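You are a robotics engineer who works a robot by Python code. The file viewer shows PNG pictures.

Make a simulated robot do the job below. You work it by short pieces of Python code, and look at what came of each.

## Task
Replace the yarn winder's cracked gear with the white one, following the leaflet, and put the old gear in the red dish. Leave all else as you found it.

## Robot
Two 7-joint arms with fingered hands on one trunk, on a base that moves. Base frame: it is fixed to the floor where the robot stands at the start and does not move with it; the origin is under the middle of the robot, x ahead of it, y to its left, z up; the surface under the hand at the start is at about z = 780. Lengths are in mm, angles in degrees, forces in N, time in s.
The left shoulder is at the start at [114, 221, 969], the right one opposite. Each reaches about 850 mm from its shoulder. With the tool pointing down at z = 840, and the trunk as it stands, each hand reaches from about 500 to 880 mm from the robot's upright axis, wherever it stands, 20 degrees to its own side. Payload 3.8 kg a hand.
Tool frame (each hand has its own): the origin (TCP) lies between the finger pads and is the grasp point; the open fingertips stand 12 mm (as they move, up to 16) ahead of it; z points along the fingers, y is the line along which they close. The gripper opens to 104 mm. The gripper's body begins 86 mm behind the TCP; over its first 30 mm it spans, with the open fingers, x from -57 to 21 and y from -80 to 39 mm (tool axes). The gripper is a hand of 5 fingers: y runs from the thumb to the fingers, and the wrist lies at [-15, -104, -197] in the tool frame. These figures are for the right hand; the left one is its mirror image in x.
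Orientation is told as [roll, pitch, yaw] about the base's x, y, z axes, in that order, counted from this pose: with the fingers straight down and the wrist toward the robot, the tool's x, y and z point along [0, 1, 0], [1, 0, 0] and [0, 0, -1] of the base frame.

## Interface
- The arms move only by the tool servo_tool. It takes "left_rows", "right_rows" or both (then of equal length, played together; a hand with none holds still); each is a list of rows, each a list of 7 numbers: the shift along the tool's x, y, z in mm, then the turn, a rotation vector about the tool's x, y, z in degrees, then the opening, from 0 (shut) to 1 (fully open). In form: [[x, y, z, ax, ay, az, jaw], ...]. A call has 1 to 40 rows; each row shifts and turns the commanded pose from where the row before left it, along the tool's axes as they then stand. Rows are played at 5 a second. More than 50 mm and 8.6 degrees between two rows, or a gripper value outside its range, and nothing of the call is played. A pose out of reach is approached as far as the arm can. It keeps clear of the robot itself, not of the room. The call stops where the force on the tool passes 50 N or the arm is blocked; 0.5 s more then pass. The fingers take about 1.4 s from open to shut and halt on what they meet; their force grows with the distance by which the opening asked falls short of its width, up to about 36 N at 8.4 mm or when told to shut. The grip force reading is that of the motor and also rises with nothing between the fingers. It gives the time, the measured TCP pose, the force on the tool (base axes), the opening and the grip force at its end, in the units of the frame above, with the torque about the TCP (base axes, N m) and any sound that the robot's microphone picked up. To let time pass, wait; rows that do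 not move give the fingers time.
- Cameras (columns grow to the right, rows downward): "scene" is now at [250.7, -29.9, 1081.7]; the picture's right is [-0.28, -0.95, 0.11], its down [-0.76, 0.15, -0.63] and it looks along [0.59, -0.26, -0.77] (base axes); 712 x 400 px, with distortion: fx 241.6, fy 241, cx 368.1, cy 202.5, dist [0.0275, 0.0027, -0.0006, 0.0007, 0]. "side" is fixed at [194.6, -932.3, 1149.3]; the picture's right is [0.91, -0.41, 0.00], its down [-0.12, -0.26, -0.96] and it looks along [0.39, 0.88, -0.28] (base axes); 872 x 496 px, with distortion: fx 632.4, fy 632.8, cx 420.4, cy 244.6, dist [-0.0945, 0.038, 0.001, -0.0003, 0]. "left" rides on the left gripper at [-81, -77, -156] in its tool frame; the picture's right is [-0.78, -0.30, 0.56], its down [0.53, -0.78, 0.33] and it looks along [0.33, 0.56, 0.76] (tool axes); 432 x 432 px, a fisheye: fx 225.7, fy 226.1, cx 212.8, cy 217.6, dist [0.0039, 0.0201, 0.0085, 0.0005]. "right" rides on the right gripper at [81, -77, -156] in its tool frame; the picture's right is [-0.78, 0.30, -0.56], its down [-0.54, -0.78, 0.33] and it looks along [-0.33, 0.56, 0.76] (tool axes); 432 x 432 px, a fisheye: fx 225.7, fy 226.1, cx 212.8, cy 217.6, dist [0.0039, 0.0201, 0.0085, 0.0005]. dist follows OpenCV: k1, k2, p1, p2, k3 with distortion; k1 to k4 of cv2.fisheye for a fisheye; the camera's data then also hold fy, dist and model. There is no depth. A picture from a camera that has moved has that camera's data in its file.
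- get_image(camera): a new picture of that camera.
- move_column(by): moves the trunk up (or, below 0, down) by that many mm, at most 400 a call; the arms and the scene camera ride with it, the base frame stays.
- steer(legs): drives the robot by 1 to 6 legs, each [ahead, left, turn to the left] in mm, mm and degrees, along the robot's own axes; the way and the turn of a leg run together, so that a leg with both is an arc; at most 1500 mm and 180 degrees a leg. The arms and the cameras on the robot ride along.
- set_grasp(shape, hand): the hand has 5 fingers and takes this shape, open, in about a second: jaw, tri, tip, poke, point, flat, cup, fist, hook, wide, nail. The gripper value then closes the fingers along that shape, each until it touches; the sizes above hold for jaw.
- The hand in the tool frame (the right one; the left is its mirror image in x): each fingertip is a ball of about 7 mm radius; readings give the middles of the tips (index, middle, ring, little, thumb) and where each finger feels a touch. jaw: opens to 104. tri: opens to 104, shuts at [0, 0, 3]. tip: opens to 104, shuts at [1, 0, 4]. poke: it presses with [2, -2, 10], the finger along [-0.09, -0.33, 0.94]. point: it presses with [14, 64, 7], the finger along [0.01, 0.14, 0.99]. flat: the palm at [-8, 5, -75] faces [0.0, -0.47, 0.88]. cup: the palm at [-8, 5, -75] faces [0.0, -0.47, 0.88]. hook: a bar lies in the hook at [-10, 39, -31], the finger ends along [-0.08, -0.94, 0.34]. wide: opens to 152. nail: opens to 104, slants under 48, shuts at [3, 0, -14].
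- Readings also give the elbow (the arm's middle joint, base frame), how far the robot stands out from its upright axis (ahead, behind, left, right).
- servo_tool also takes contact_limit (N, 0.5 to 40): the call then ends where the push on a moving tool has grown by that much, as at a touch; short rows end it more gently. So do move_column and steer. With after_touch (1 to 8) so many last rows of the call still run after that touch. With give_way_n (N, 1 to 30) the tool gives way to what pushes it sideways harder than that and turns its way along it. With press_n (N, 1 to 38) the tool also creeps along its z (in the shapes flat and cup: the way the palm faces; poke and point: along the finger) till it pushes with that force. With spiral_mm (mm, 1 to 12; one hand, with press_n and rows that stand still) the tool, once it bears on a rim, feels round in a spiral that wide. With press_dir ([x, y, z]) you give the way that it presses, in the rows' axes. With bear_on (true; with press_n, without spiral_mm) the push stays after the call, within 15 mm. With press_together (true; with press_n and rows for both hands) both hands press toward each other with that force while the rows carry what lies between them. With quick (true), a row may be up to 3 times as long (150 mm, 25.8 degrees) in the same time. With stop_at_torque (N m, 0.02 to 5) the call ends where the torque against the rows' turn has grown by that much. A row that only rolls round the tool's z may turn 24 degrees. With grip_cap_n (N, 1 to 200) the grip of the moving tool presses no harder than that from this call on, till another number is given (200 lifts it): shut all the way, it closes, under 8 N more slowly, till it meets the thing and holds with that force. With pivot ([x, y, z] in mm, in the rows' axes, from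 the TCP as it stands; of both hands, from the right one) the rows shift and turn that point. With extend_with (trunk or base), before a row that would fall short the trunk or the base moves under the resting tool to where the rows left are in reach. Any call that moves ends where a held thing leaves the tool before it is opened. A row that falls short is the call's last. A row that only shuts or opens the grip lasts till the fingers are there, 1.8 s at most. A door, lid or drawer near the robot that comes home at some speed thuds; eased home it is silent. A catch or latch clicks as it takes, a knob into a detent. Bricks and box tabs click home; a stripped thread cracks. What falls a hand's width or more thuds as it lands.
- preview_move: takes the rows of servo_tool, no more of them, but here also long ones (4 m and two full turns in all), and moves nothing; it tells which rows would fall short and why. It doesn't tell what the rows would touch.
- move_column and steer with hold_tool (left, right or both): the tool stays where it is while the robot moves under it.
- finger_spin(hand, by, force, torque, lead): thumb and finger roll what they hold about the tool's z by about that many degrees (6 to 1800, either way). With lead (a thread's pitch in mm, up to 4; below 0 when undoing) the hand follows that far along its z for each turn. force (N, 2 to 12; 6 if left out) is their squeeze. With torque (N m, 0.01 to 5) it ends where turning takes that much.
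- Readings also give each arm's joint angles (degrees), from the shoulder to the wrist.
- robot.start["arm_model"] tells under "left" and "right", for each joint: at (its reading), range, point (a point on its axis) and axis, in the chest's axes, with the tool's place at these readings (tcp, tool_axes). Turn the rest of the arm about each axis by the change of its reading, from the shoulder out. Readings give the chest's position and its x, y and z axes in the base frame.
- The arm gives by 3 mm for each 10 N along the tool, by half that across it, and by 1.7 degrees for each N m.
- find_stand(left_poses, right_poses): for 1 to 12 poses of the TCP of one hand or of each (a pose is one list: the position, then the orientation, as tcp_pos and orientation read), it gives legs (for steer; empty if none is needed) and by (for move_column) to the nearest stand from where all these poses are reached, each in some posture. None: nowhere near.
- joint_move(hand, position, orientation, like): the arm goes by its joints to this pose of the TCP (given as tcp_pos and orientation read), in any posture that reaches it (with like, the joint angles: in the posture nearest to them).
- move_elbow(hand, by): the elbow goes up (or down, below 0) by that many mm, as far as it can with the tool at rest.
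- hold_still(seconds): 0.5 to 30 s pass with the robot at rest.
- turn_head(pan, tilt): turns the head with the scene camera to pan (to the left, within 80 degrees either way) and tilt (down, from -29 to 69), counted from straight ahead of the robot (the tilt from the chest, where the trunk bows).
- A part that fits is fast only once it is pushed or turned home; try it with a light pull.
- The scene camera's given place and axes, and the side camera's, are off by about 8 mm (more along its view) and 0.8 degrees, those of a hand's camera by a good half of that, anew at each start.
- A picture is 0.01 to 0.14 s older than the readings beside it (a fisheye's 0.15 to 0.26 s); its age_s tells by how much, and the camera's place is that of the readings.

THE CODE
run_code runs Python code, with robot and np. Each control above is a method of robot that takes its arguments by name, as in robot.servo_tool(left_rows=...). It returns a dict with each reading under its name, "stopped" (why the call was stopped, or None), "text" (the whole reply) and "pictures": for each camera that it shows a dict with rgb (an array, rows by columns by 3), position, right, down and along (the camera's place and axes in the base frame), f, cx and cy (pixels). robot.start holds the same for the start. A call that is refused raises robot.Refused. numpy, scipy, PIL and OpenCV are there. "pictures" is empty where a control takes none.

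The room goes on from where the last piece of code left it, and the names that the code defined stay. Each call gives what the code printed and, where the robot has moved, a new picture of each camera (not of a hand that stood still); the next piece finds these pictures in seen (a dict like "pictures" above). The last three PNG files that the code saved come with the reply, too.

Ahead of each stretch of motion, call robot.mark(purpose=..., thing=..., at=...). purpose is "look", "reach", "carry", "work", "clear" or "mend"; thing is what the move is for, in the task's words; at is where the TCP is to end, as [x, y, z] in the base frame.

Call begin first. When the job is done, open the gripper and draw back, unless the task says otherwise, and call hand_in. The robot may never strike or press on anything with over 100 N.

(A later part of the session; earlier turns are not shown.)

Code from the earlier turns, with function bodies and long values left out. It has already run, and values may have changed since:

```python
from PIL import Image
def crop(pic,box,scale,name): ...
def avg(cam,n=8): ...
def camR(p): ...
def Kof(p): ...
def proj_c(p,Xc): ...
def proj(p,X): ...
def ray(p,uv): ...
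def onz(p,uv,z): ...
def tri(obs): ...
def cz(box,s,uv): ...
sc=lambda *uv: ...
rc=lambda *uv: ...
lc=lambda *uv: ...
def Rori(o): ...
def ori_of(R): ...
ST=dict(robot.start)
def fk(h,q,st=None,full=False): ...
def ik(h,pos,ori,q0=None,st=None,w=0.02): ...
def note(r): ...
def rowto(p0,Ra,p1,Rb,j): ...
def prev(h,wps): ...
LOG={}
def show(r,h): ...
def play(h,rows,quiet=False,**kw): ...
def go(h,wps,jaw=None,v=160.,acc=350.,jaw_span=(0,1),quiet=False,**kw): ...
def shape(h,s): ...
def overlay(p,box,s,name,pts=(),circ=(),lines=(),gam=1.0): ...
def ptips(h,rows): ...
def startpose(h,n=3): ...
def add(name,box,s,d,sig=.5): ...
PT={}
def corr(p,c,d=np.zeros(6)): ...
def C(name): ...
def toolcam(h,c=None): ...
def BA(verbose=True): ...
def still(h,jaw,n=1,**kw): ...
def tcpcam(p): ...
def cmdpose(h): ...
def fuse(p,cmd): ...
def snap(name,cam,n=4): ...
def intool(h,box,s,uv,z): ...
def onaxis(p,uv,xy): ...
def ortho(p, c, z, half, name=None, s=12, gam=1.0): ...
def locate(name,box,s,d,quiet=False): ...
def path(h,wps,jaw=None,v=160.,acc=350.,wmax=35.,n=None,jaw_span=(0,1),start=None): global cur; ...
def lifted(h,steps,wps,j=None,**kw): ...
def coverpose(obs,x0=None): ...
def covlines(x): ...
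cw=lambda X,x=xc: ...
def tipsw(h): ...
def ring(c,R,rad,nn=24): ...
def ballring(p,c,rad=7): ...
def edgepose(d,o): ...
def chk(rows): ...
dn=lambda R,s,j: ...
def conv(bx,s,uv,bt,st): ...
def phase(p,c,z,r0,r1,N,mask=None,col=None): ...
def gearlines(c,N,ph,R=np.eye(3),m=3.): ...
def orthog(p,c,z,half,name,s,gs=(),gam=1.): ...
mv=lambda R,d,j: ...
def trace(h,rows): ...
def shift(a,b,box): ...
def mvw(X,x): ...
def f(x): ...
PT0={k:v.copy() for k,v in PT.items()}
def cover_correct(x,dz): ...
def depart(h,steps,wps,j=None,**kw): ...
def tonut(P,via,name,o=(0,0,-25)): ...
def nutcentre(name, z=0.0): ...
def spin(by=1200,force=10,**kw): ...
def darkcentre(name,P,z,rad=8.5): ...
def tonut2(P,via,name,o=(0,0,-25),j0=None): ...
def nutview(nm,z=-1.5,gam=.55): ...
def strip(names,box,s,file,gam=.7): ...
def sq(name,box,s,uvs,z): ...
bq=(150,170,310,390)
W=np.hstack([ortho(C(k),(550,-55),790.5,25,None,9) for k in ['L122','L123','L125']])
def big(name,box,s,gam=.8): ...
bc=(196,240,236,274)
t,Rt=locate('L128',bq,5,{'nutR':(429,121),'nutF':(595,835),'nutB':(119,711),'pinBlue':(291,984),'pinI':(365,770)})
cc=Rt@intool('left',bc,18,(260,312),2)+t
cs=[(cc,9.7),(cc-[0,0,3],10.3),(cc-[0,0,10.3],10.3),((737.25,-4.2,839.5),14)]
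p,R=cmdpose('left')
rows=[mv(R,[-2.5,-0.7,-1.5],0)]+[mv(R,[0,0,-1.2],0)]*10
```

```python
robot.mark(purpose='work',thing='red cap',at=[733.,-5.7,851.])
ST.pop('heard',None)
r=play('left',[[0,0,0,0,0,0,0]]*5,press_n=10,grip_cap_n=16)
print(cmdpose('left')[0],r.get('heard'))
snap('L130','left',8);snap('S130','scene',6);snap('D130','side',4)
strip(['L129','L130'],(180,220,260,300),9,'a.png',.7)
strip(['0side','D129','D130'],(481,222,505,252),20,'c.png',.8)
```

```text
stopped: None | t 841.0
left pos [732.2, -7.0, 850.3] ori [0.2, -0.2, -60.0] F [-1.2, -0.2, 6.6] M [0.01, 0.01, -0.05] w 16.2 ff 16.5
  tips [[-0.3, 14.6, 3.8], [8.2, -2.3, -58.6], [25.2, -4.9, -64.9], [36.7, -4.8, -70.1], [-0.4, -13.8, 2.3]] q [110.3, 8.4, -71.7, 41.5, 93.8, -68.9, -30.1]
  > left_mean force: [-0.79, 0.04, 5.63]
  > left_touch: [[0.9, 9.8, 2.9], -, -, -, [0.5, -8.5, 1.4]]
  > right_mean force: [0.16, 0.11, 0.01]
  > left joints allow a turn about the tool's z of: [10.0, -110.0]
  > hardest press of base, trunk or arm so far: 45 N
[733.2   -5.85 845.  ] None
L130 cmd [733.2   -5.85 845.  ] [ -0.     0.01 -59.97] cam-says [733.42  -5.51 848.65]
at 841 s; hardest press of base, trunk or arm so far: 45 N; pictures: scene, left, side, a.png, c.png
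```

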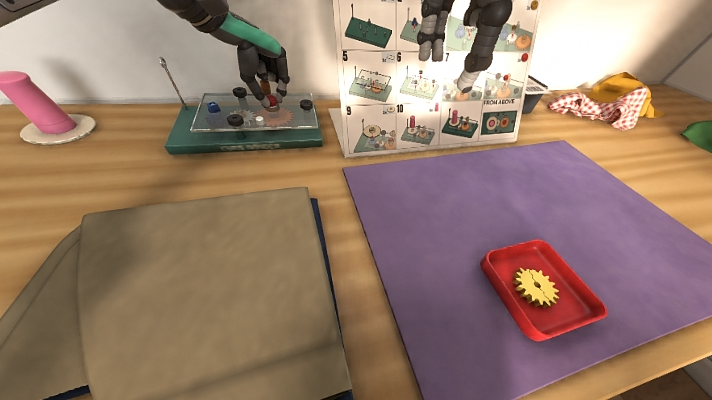

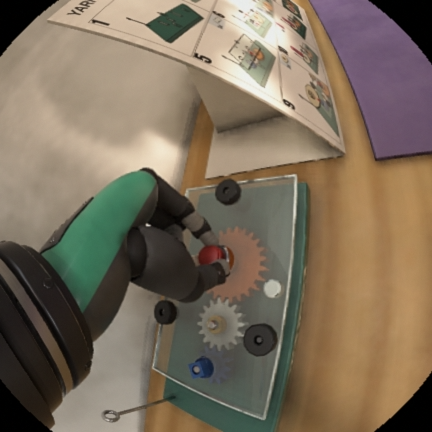

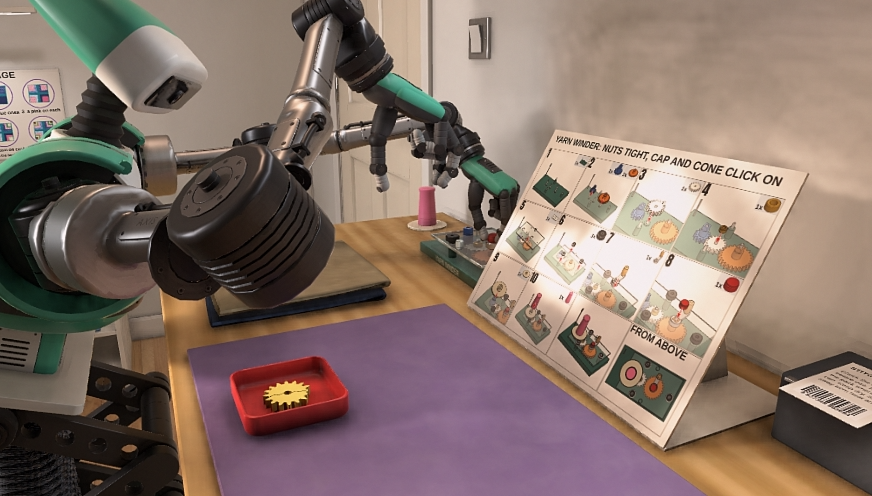

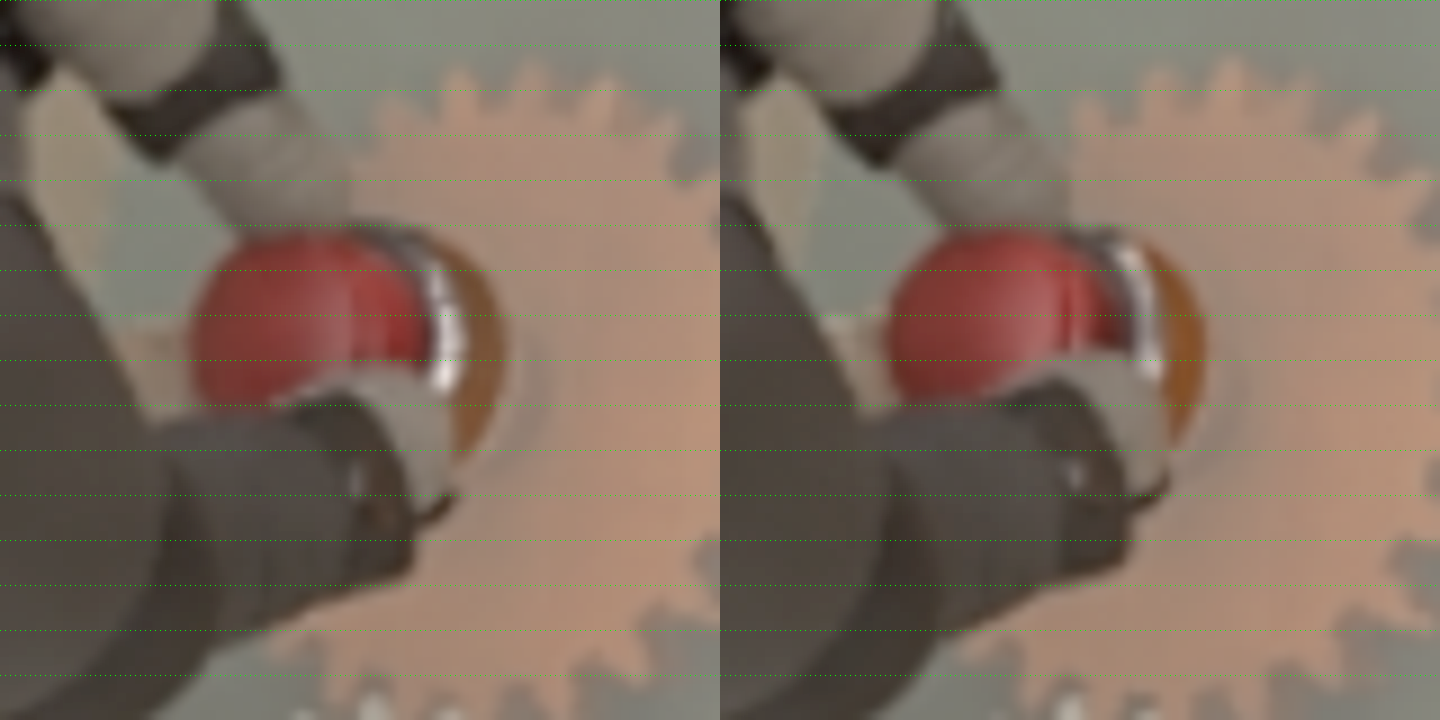

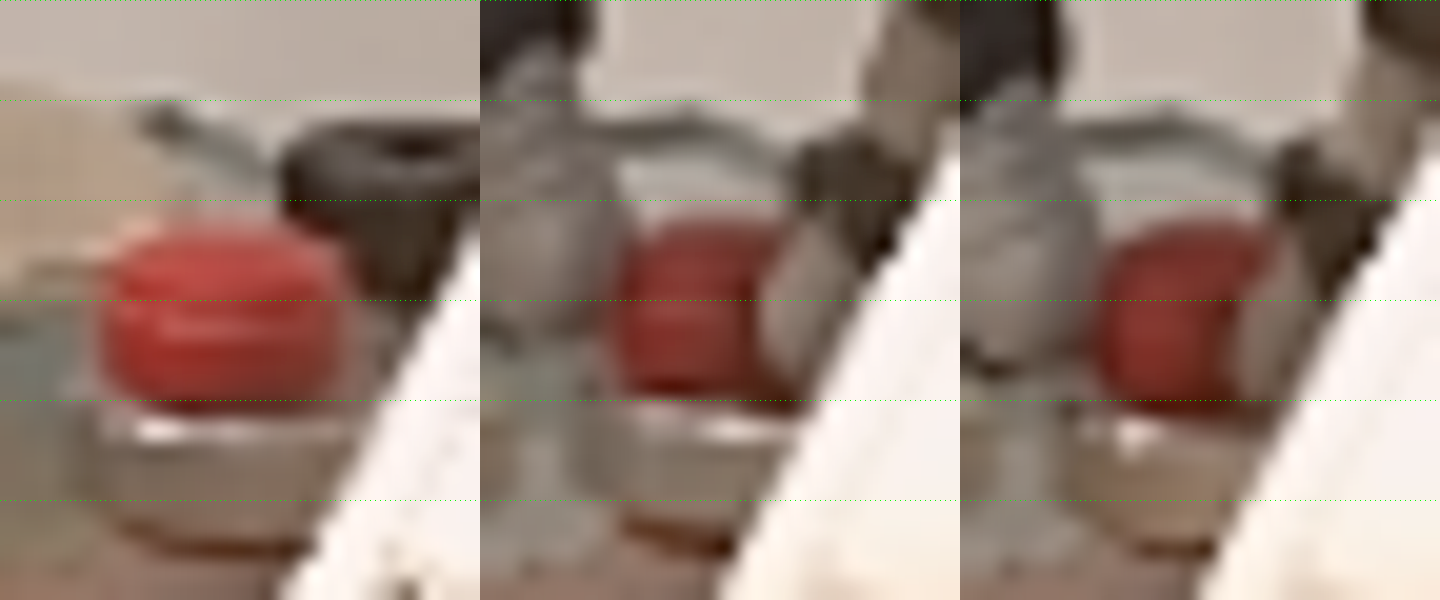

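```python
r=play('left',[[0,0,0,0,0,0,0]]*8,press_n=14,grip_cap_n=22)
print(cmdpose('left')[0],r.get('heard'))
snap('L131','left',8);snap('S131','scene',6);snap('D131','side',4)
strip(['L130','L131'],(180,220,260,300),9,'a.png',.7)
strip(['0side','D130','D131'],(481,222,505,252),20,'c.png',.8)
```

```text
stopped: None | t 842.9
left pos [732.7, -6.5, 847.6] ori [0.3, -0.4, -60.1] F [-2.0, -0.7, 13.5] M [-0.02, 0.0, -0.04] w 15.2 ff 22.2
  tips [[-1.7, 12.0, 3.3], [8.2, -2.3, -58.6], [25.2, -4.9, -64.9], [36.7, -4.8, -70.1], [-0.5, -14.2, 3.1]] q [109.9, 8.5, -71.6, 41.7, 93.6, -68.5, -30.2]
  > left_mean force: [-2.04, -0.57, 12.05]
  > left_touch: [[0.0, 8.5, 4.0], -, -, -, [0.8, -8.9, 3.5]]
  > right_mean force: [0.02, -0.06, 0.0]
  > left joints allow a turn about the tool's z of: [10.0, -100.0]
  > heard: snap
  > hardest press of base, trunk or arm so far: 45 N
[733.2   -5.85 839.  ] snap
L131 cmd [733.2   -5.85 839.  ] [  0.     0.02 -59.97] cam-says [732.17  -7.73 847.74]
at 843 s; hardest press of base, trunk or arm so far: 45 N; pictures: scene, side, a.png, c.png
```

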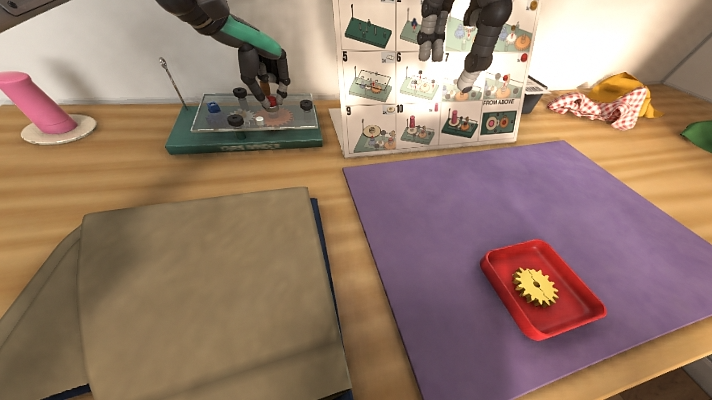

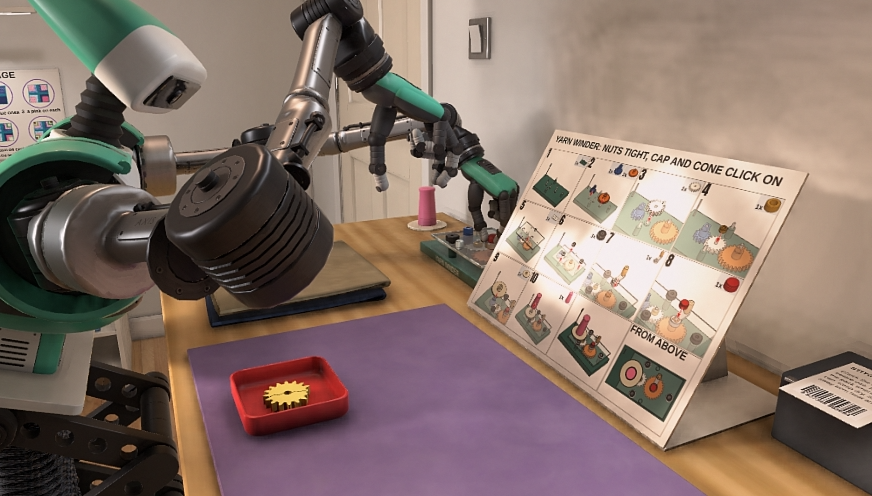

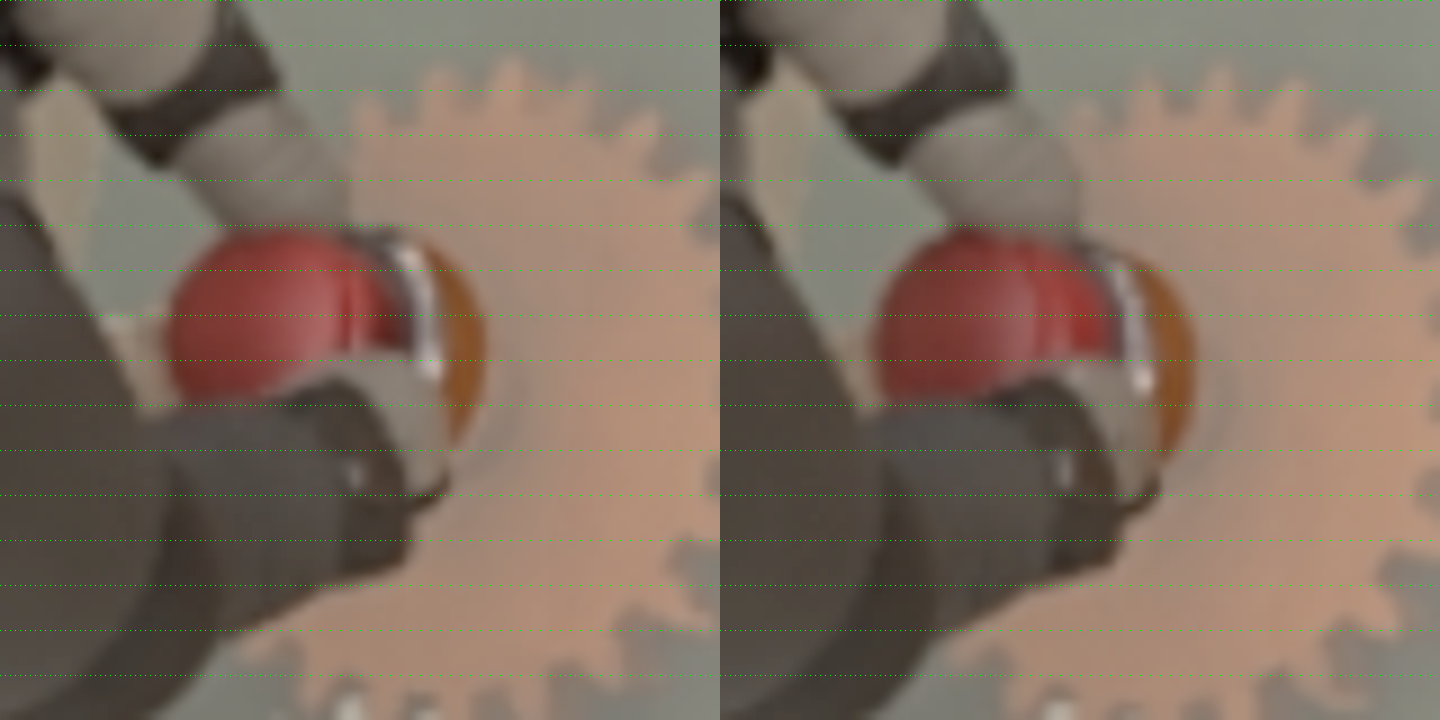

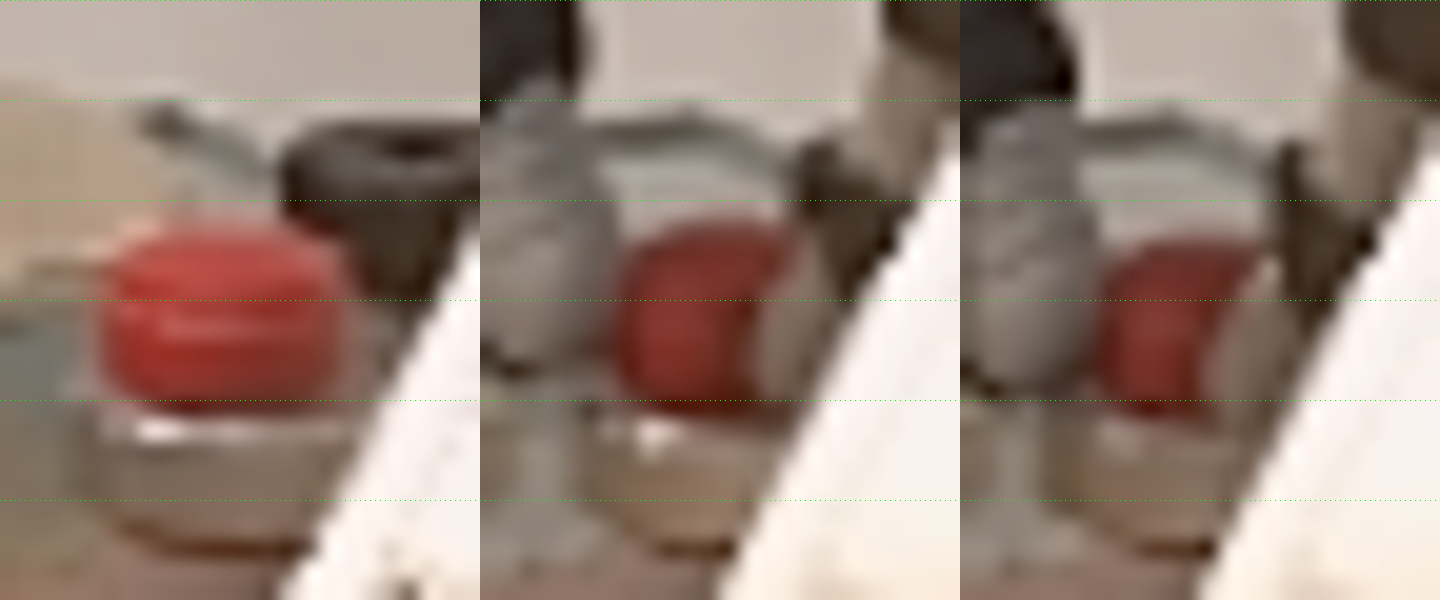

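```python
ST.pop('heard',None)
p,R=cmdpose('left')
r=play('left',[mv(R,[0,0,s],0) for s in (4,3.5,2.5,1.5)]+[[0]*7]*3,grip_cap_n=12)
print(cmdpose('left')[0],r.get('heard'),ST['left_mean force'])
```

```text
stopped: None | t 844.5
left pos [734.2, -7.3, 850.8] ori [0.1, -0.1, -60.2] F [-1.6, -2.2, -1.4] M [0.0, -0.01, -0.04] w 15.4 ff 12.3
  tips [[-1.6, 13.0, 3.3], [7.3, -3.3, -59.0], [24.8, -4.1, -65.6], [36.5, -5.7, -71.1], [-1.7, -14.6, 4.0]] q [110.5, 8.0, -71.3, 41.0, 93.5, -69.4, -30.3]
  > left_mean force: [-3.15, -2.13, -0.84]
  > left_touch: [[1.2, 8.9, 2.6], -, -, -, [-0.1, -9.6, 2.9]]
  > right_mean force: [-0.23, -0.44, -0.07]
  > left joints allow a turn about the tool's z of: [10.0, -100.0]
  > hardest press of base, trunk or arm so far: 45 N
[733.5  -5.9 851. ] None [-3.15, -2.13, -0.84]
at 844 s; hardest press of base, trunk or arm so far: 45 N; pictures: scene, left, side
```

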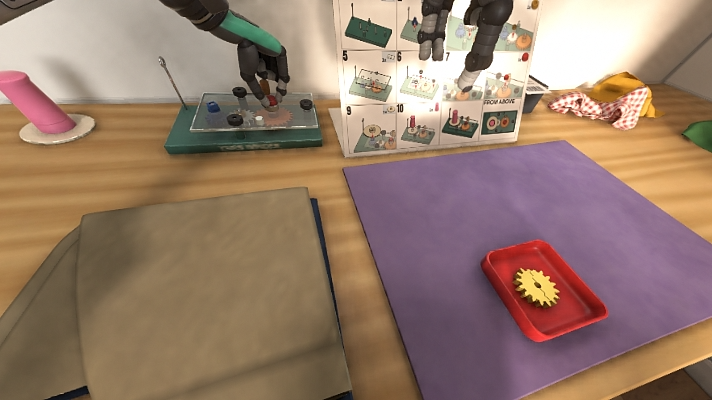

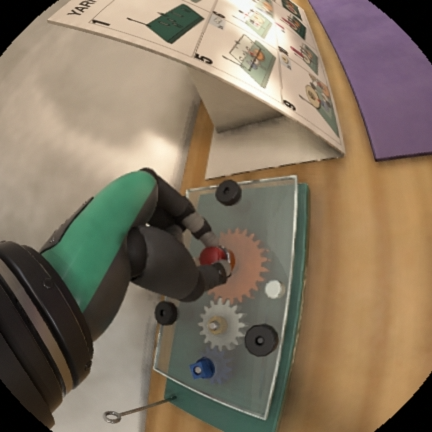

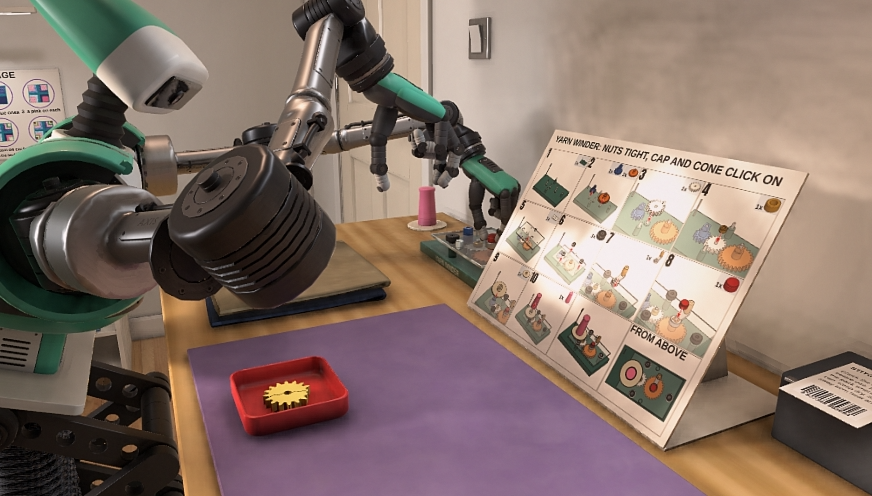

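```python
p,R=cmdpose('left')
r=play('left',[mv(R,[0,0,1.6],0)]+[[0]*7]*3)
print(cmdpose('left')[0],r.get('heard'),ST['left_mean force'])
snap('D132','side',4);snap('L132','left',6)
strip(['0side','D131','D132'],(481,222,505,252),20,'c.png',.8)
for k in ['L1','L2','L3','L4','L5','L6','L7']:
    p=LOG[k];print(k,p['st']['time'],p['cmd'][0],ori_of(p['cmd'][1]),p['st']['left_gripper_width'],p['st']['left_finger_force'],p['st']['left_ft_force'],p['st']['left_shape'],p['st']['left_fingertips'])
W=[np.array(Image.fromarray(LOG[k]['rgb']).crop((120,160,340,380)).resize((480,480),Image.BICUBIC)) for k in ['L2','L3','L4','L5','L6','L7']]
Image.fromarray(np.vstack([np.hstack(W[:3]),np.hstack(W[3:])])).save('a.png')
strip(['0side','D4','D5','D6'],(405,170,505,260),3.6,'b.png',.8)
```

```text
stopped: None | t 845.3
left pos [732.2, -6.7, 851.6] ori [0.0, 0.0, -60.2] F [-3.6, -3.2, -3.4] M [-0.01, 0.0, -0.03] w 15.3 ff 12.7
  tips [[-1.3, 13.1, 3.8], [7.3, -3.3, -59.0], [24.8, -4.1, -65.6], [36.5, -5.7, -71.1], [-1.7, -14.6, 4.0]] q [110.6, 7.7, -71.2, 40.3, 93.6, -69.7, -30.6]
  > left_mean force: [-3.99, -2.68, -3.08]
  > left_touch: [[1.1, 9.1, 4.6], -, -, -, [0.1, -9.7, 3.3]]
  > right_mean force: [0.38, -0.08, -0.05]
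  > left joints allow a turn about the tool's z of: [10.0, -100.0]
  > hardest press of base, trunk or arm so far: 45 N
[733.5  -5.9 853. ] None [-3.99, -2.68, -3.08]
L132 cmd [733.5  -5.9 853. ] [  0.     0.01 -59.98] cam-says [734.08  -6.87 851.2 ]
Traceback (most recent call last):
  File "code176", line 7, in <module>
    p=LOG[k];print(k,p['st']['time'],p['cmd'][0],ori_of(p['cmd'][1]),p['st']['left_gripper_width'],p['st']['left_finger_force'],p['st']['left_ft_force'],p['st']['left_shape'],p['st']['left_fingertips'])
                                     ~^^^^^^^
KeyError: 'cmd'
at 845 s; hardest press of base, trunk or arm so far: 45 N; pictures: scene, side, c.png
```

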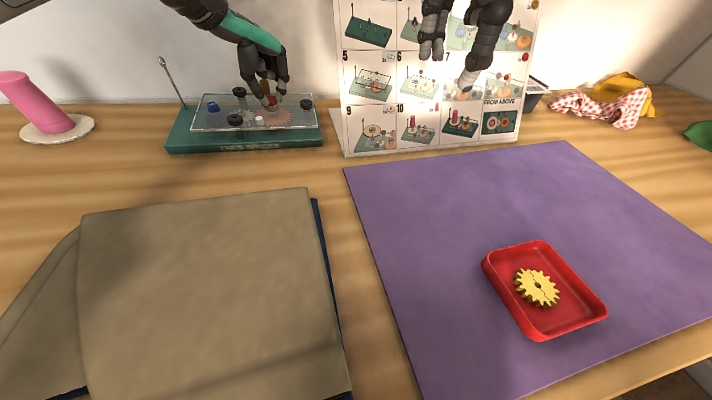

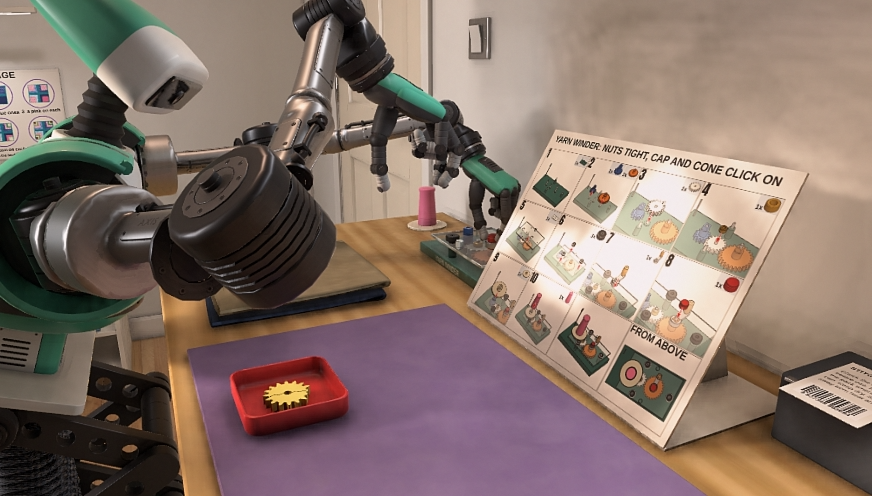

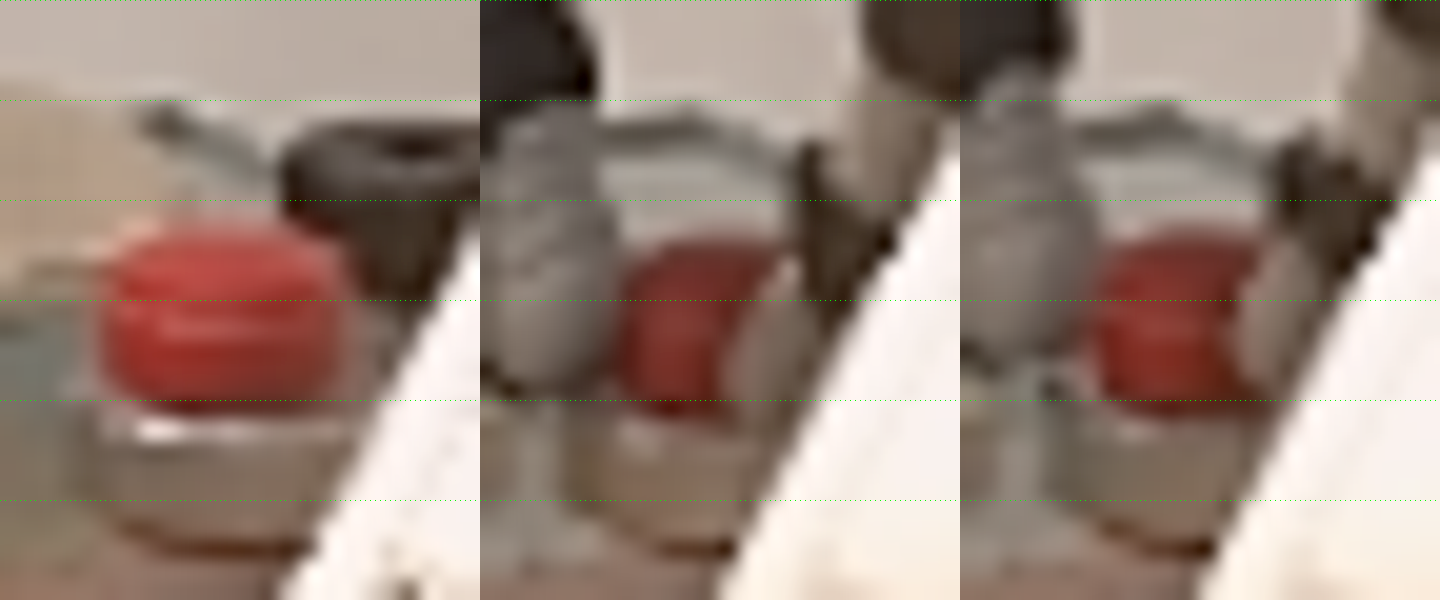

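```python
for k in ['L1','L2','L3','L4','L5','L6','L7']:
    p=LOG[k];s=p['st'];print(k,s['time'],s['left_tcp_pos'],s['left_orientation'],s['left_gripper_width'],s['left_finger_force'],s['left_ft_force'],s['left_shape'],s['left_fingertips'],s.get('left_touch'))
W=[np.array(Image.fromarray(LOG[k]['rgb']).crop((120,160,340,380)).resize((480,480),Image.BICUBIC)) for k in ['L2','L3','L4','L5','L6','L7']]
Image.fromarray(np.vstack([np.hstack(W[:3]),np.hstack(W[3:])])).save('a.png')
strip(['0side','D4','D5','D6'],(405,170,505,260),3.6,'b.png',.8)
crop(LOG['0scene'],(335,30,550,160),6.5,'c.png')
```

```text
L1 3.2 [672.2, 163.9, 986.8] [0.1, 0.2, -12.3] 78.1 0.0 [0.3, 0.0, -0.2] tri [[-9.1, 43.7, 4.8], [8.7, 42.8, 4.2], [24.9, -6.7, -55.9], [36.5, -8.2, -62.2], [0.3, -43.2, 4.0]] None
L2 5.0 [740.9, 100.2, 940.8] [-0.1, -0.3, -19.7] 62.5 0.1 [0.0, 0.6, -0.1] tri [[-8.7, 39.3, 2.2], [8.6, 39.4, 4.5], [25.0, -7.4, -54.2], [37.0, -8.2, -60.5], [0.1, -38.5, 2.7]] None
L3 8.1 [740.3, 96.7, 903.9] [-0.2, 0.2, -20.1] 27.6 14.5 [-0.4, -0.2, -0.9] tri [[-7.6, 19.6, 3.6], [9.1, 20.2, 3.9], [25.2, -6.8, -59.9], [35.9, -6.9, -65.8], [0.0, -23.2, 3.0]] [[-5.9, 15.1, 4.1], [7.4, 16.0, 4.1], None, None, [0.9, -18.0, 2.4]]
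L4 9.4 [741.0, 98.2, 911.2] [-0.2, 0.2, -20.1] 25.8 19.7 [1.1, -0.3, -0.5] tri [[-9.1, 19.3, 3.2], [7.7, 20.4, 3.6], [25.4, -3.6, -66.1], [37.3, -5.8, -70.7], [0.0, -23.2, 3.0]] [[-6.7, 15.6, 4.6], [5.9, 14.9, 4.0], None, None, [1.4, -18.6, 2.3]]
L5 12.8 [769.2, 350.3, 865.8] [0.0, -0.2, -9.9] 25.1 19.5 [-0.2, 0.2, -0.4] tri [[-10.4, 18.4, 3.5], [7.7, 20.4, 3.6], [25.4, -3.6, -66.1], [37.3, -5.8, -70.7], [-0.9, -22.9, 3.5]] [[-8.8, 14.7, 4.0], [6.5, 16.3, 3.3], None, None, [0.6, -18.6, 3.5]]
L6 14.8 [771.4, 349.8, 855.2] [0.1, -0.2, -9.9] 25.2 20.2 [-0.1, 0.0, -0.8] tri [[-10.4, 18.4, 3.5], [9.4, 19.9, 4.6], [25.4, -3.6, -66.1], [37.3, -5.8, -70.7], [-0.9, -22.9, 3.5]] [[-8.1, 14.7, 4.2], [6.8, 16.5, 4.7], None, None, [-0.1, -18.3, 3.1]]
L7 16.5 [771.2, 349.6, 855.1] [0.0, -0.2, -9.9] 49.8 0.1 [-0.3, -0.3, -0.7] tri [[-9.3, 31.3, 4.5], [9.3, 32.0, 3.0], [25.8, -7.4, -54.5], [37.4, -7.4, -64.3], [0.0, -33.3, 2.3]] [[-8.1, 14.7, 4.2], [6.8, 16.5, 4.7], None, None, [-0.1, -18.3, 3.1]]
at 845 s; hardest press of base, trunk or arm so far: 45 N; pictures: a.png, b.png, c.png
```

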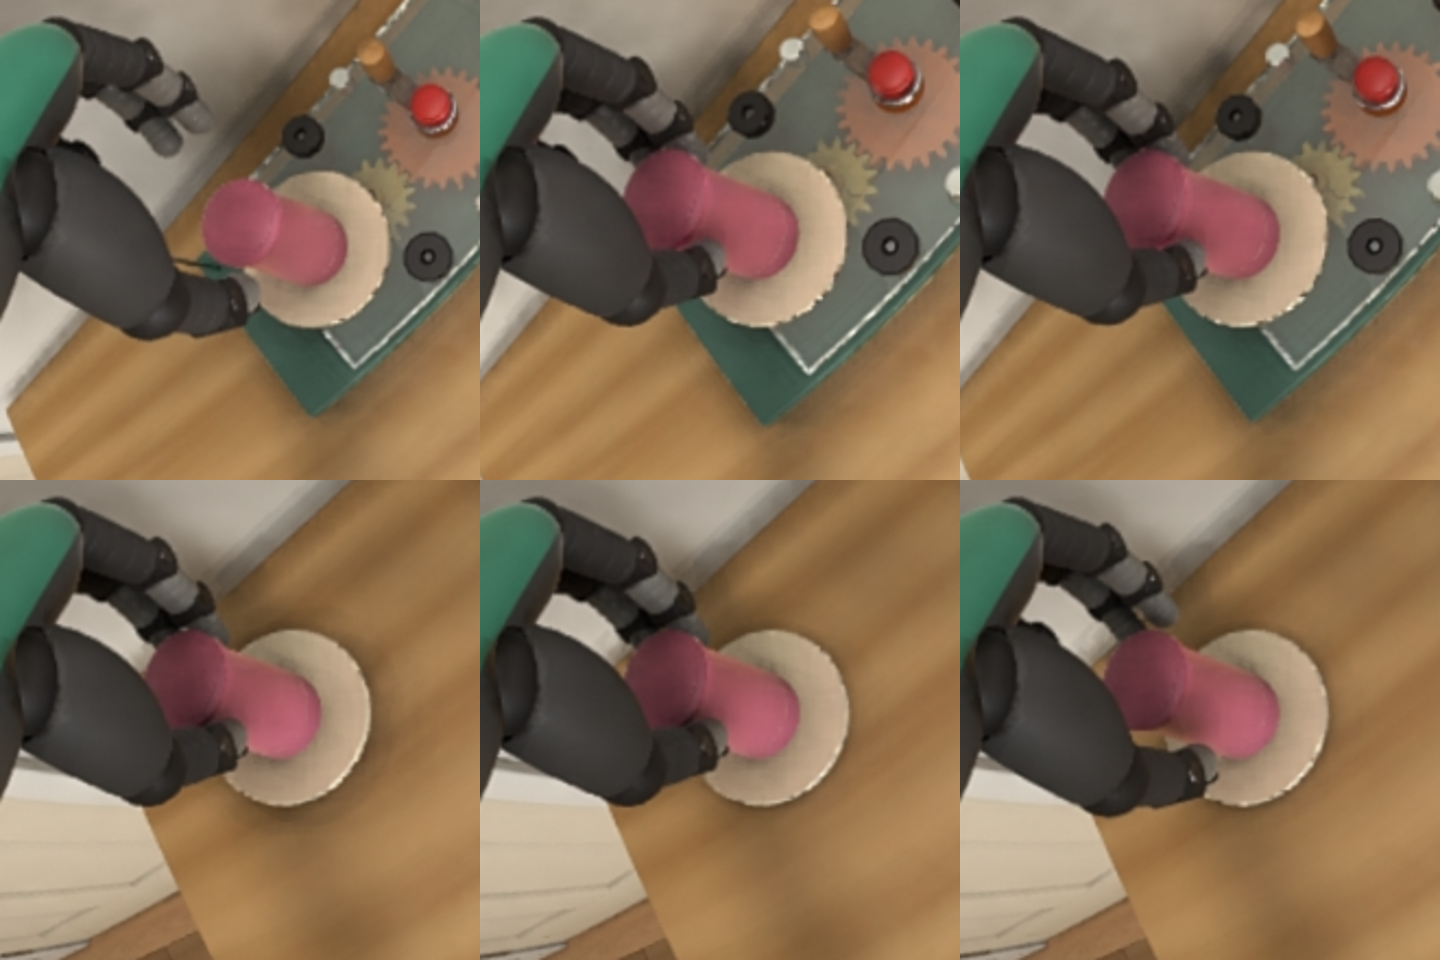

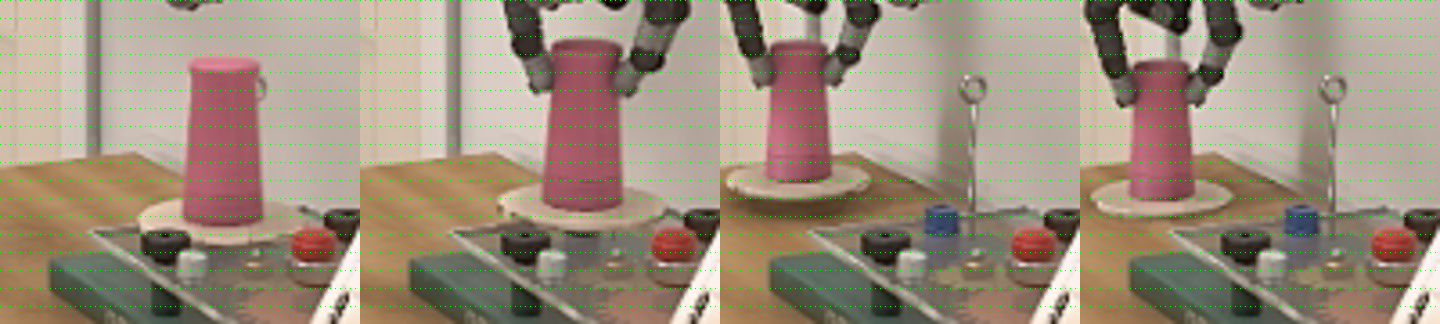

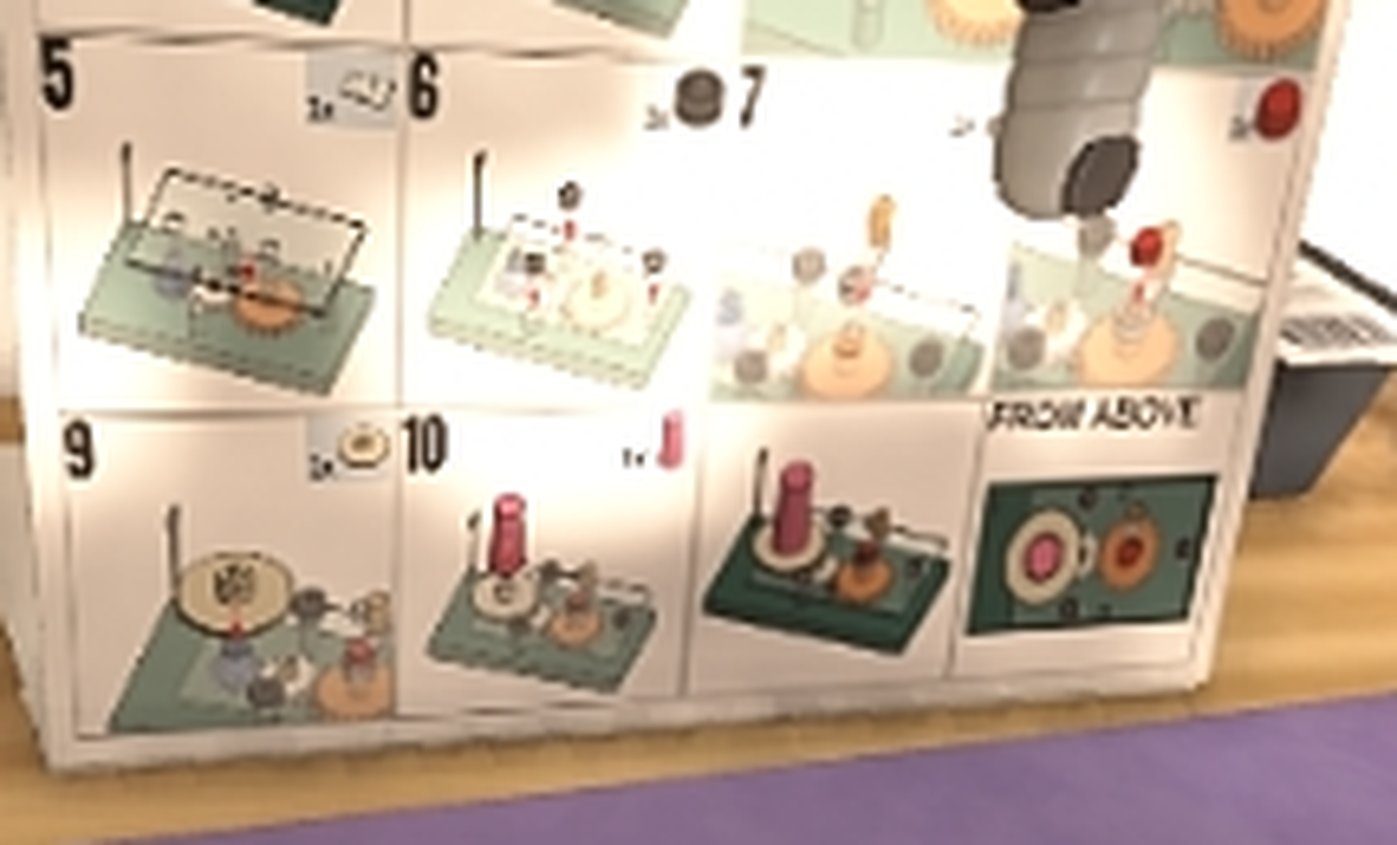

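```python
B0=PT0['pinBlue'] if 'pinBlue' in PT0 else PT['pinBlue']
print(B0)
W1=np.hstack([ortho(C(k),B0[:2],840,14,None,12,.7) for k in ['L8','L9','L10','L14']])
W2=np.hstack([ortho(C(k),(740.8,97.5),840,14,None,12,.7) for k in ['L121','L128','L129','L132']])
Image.fromarray(np.vstack([W1,W2])).save('a.png')
W=np.hstack([ortho(C(k),(770,350),784,60,None,4,.8) for k in ['L6','L7','L112']]);Image.fromarray(W).save('b.png')
print(shift(LOG['D17']['rgb'],LOG['D121']['rgb'],(405,205,440,232)))
```

```text
[738.82  98.06 839.12]
(array([-0.  ,  0.01], dtype=float32), 1.0)
at 845 s; hardest press of base, trunk or arm so far: 45 N; pictures: a.png, b.png
```

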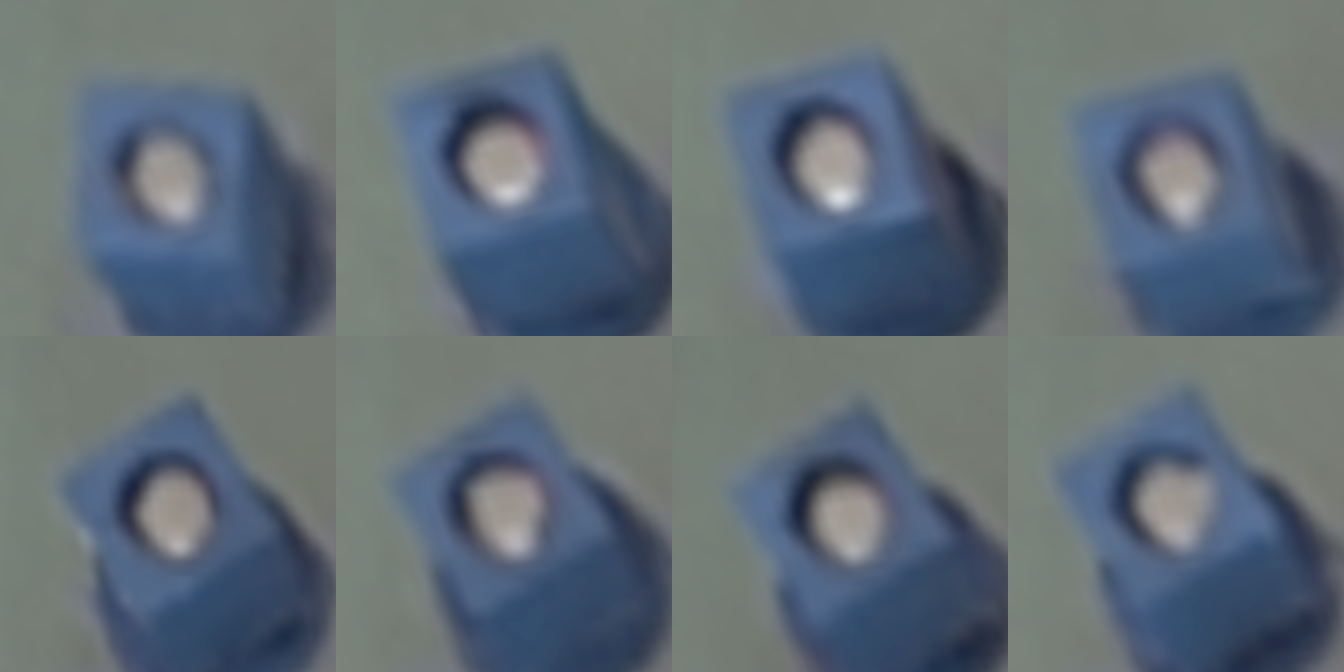

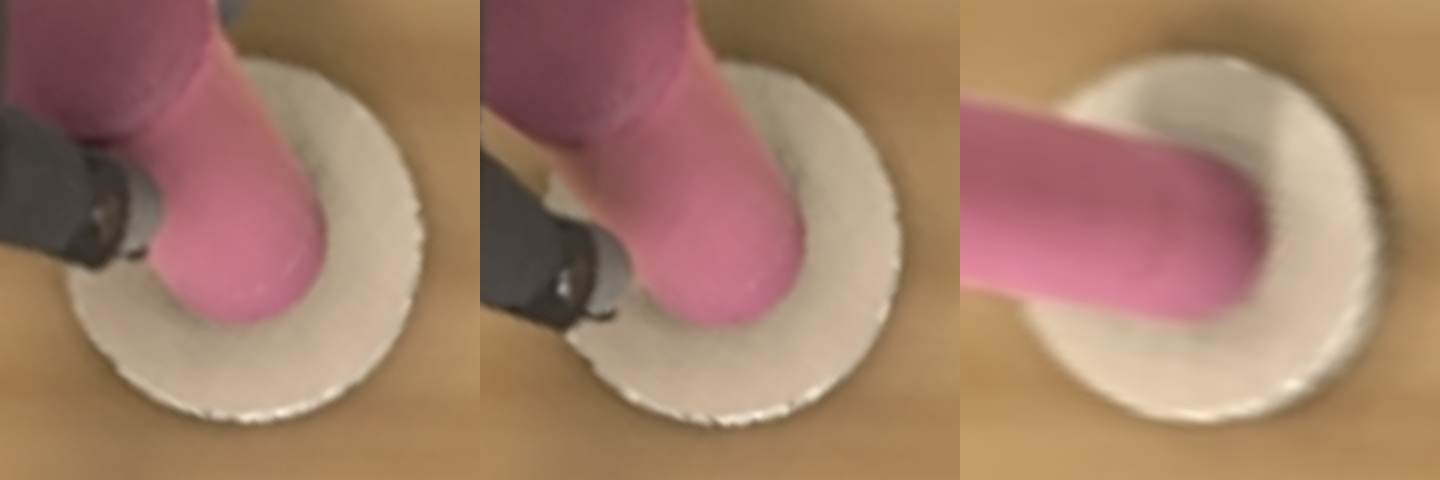

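```python
robot.mark(purpose='clear',thing='red cap',at=[733.,-6.,878.])
r=still('left',0.33,2,quiet=True);print(r['stopped'],r.get('heard'),ST['left_gripper_width']);assert ST['left_gripper_width']>28
snap('L133','left',8)
robot.mark(purpose='reach',thing='cone and disc',at=[770.,350.,855.])
o=(0,0,-10)
r=depart('left',[4,8,12],[((722,15,905),(0,0,-54)),((705,160,930),(0,0,-30)),((728,300,925),(0,0,-14)),((745,340,910),o)],j=0.33,jaw=0.7,v=220,acc=380,jaw_span=(0.4,1))
p,R=cmdpose('left');assert np.linalg.norm(p-[745,340,910])<3
shape('left','tri')
snap('L134','left',6);snap('D134','side',4);snap('S134','scene',4)
W=np.hstack([ortho(C('L133'),(740.8,97.5),840,14,None,20,.7),ortho(C('L134'),(770,350),869,28,None,10,.8)]);Image.fromarray(W).save('a.png')
strip(['0side','D134'],(420,195,520,285),7,'b.png',.8)
crop(LOG['S134'],(150,60,340,165),7,'c.png')
```

```text
None None 35.2
L133 cmd [733.4  -5.9 853. ] [ -0.     0.01 -59.98] cam-says [733.73  -7.36 850.76]
stopped: None | t 851.4
left pos [745.1, 337.7, 910.2] ori [0.2, 0.3, -10.3] F [-0.6, -0.6, -0.5] M [0.04, -0.02, -0.03] w 73.0 ff 0.0
  tips [[0.3, 43.2, 4.6], [9.0, -4.2, -47.2], [24.9, -6.7, -56.4], [35.6, -9.0, -62.1], [0.0, -44.7, 2.8]] q [115.4, 45.5, -73.2, 58.8, 80.6, -72.2, 2.2]
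  > left joints allow a turn about the tool's z of: [30.0, -90.0]
  > hardest press of base, trunk or arm so far: 45 N
stopped: None | t 852.2
left pos [745.1, 337.5, 910.2] ori [0.2, 0.3, -10.3] F [0.4, -0.1, -0.7] M [0.02, -0.01, 0.01] w 94.6 ff 0.1
  tips [[-9.9, 57.3, 2.8], [9.7, 56.0, 3.8], [24.9, -6.7, -56.4], [35.6, -9.0, -62.1], [0.3, -59.3, 1.8]] q [115.4, 45.6, -73.2, 58.9, 80.5, -72.1, 2.3]
  > hardest press of base, trunk or arm so far: 45 N
L134 cmd [744.8 340.  910. ] [ -0.     0.02 -10.  ] cam-says [743.   338.4  911.13]
at 865 s; hardest press of base, trunk or arm so far: 45 N; pictures: scene, left, side, a.png, b.png, c.png
```

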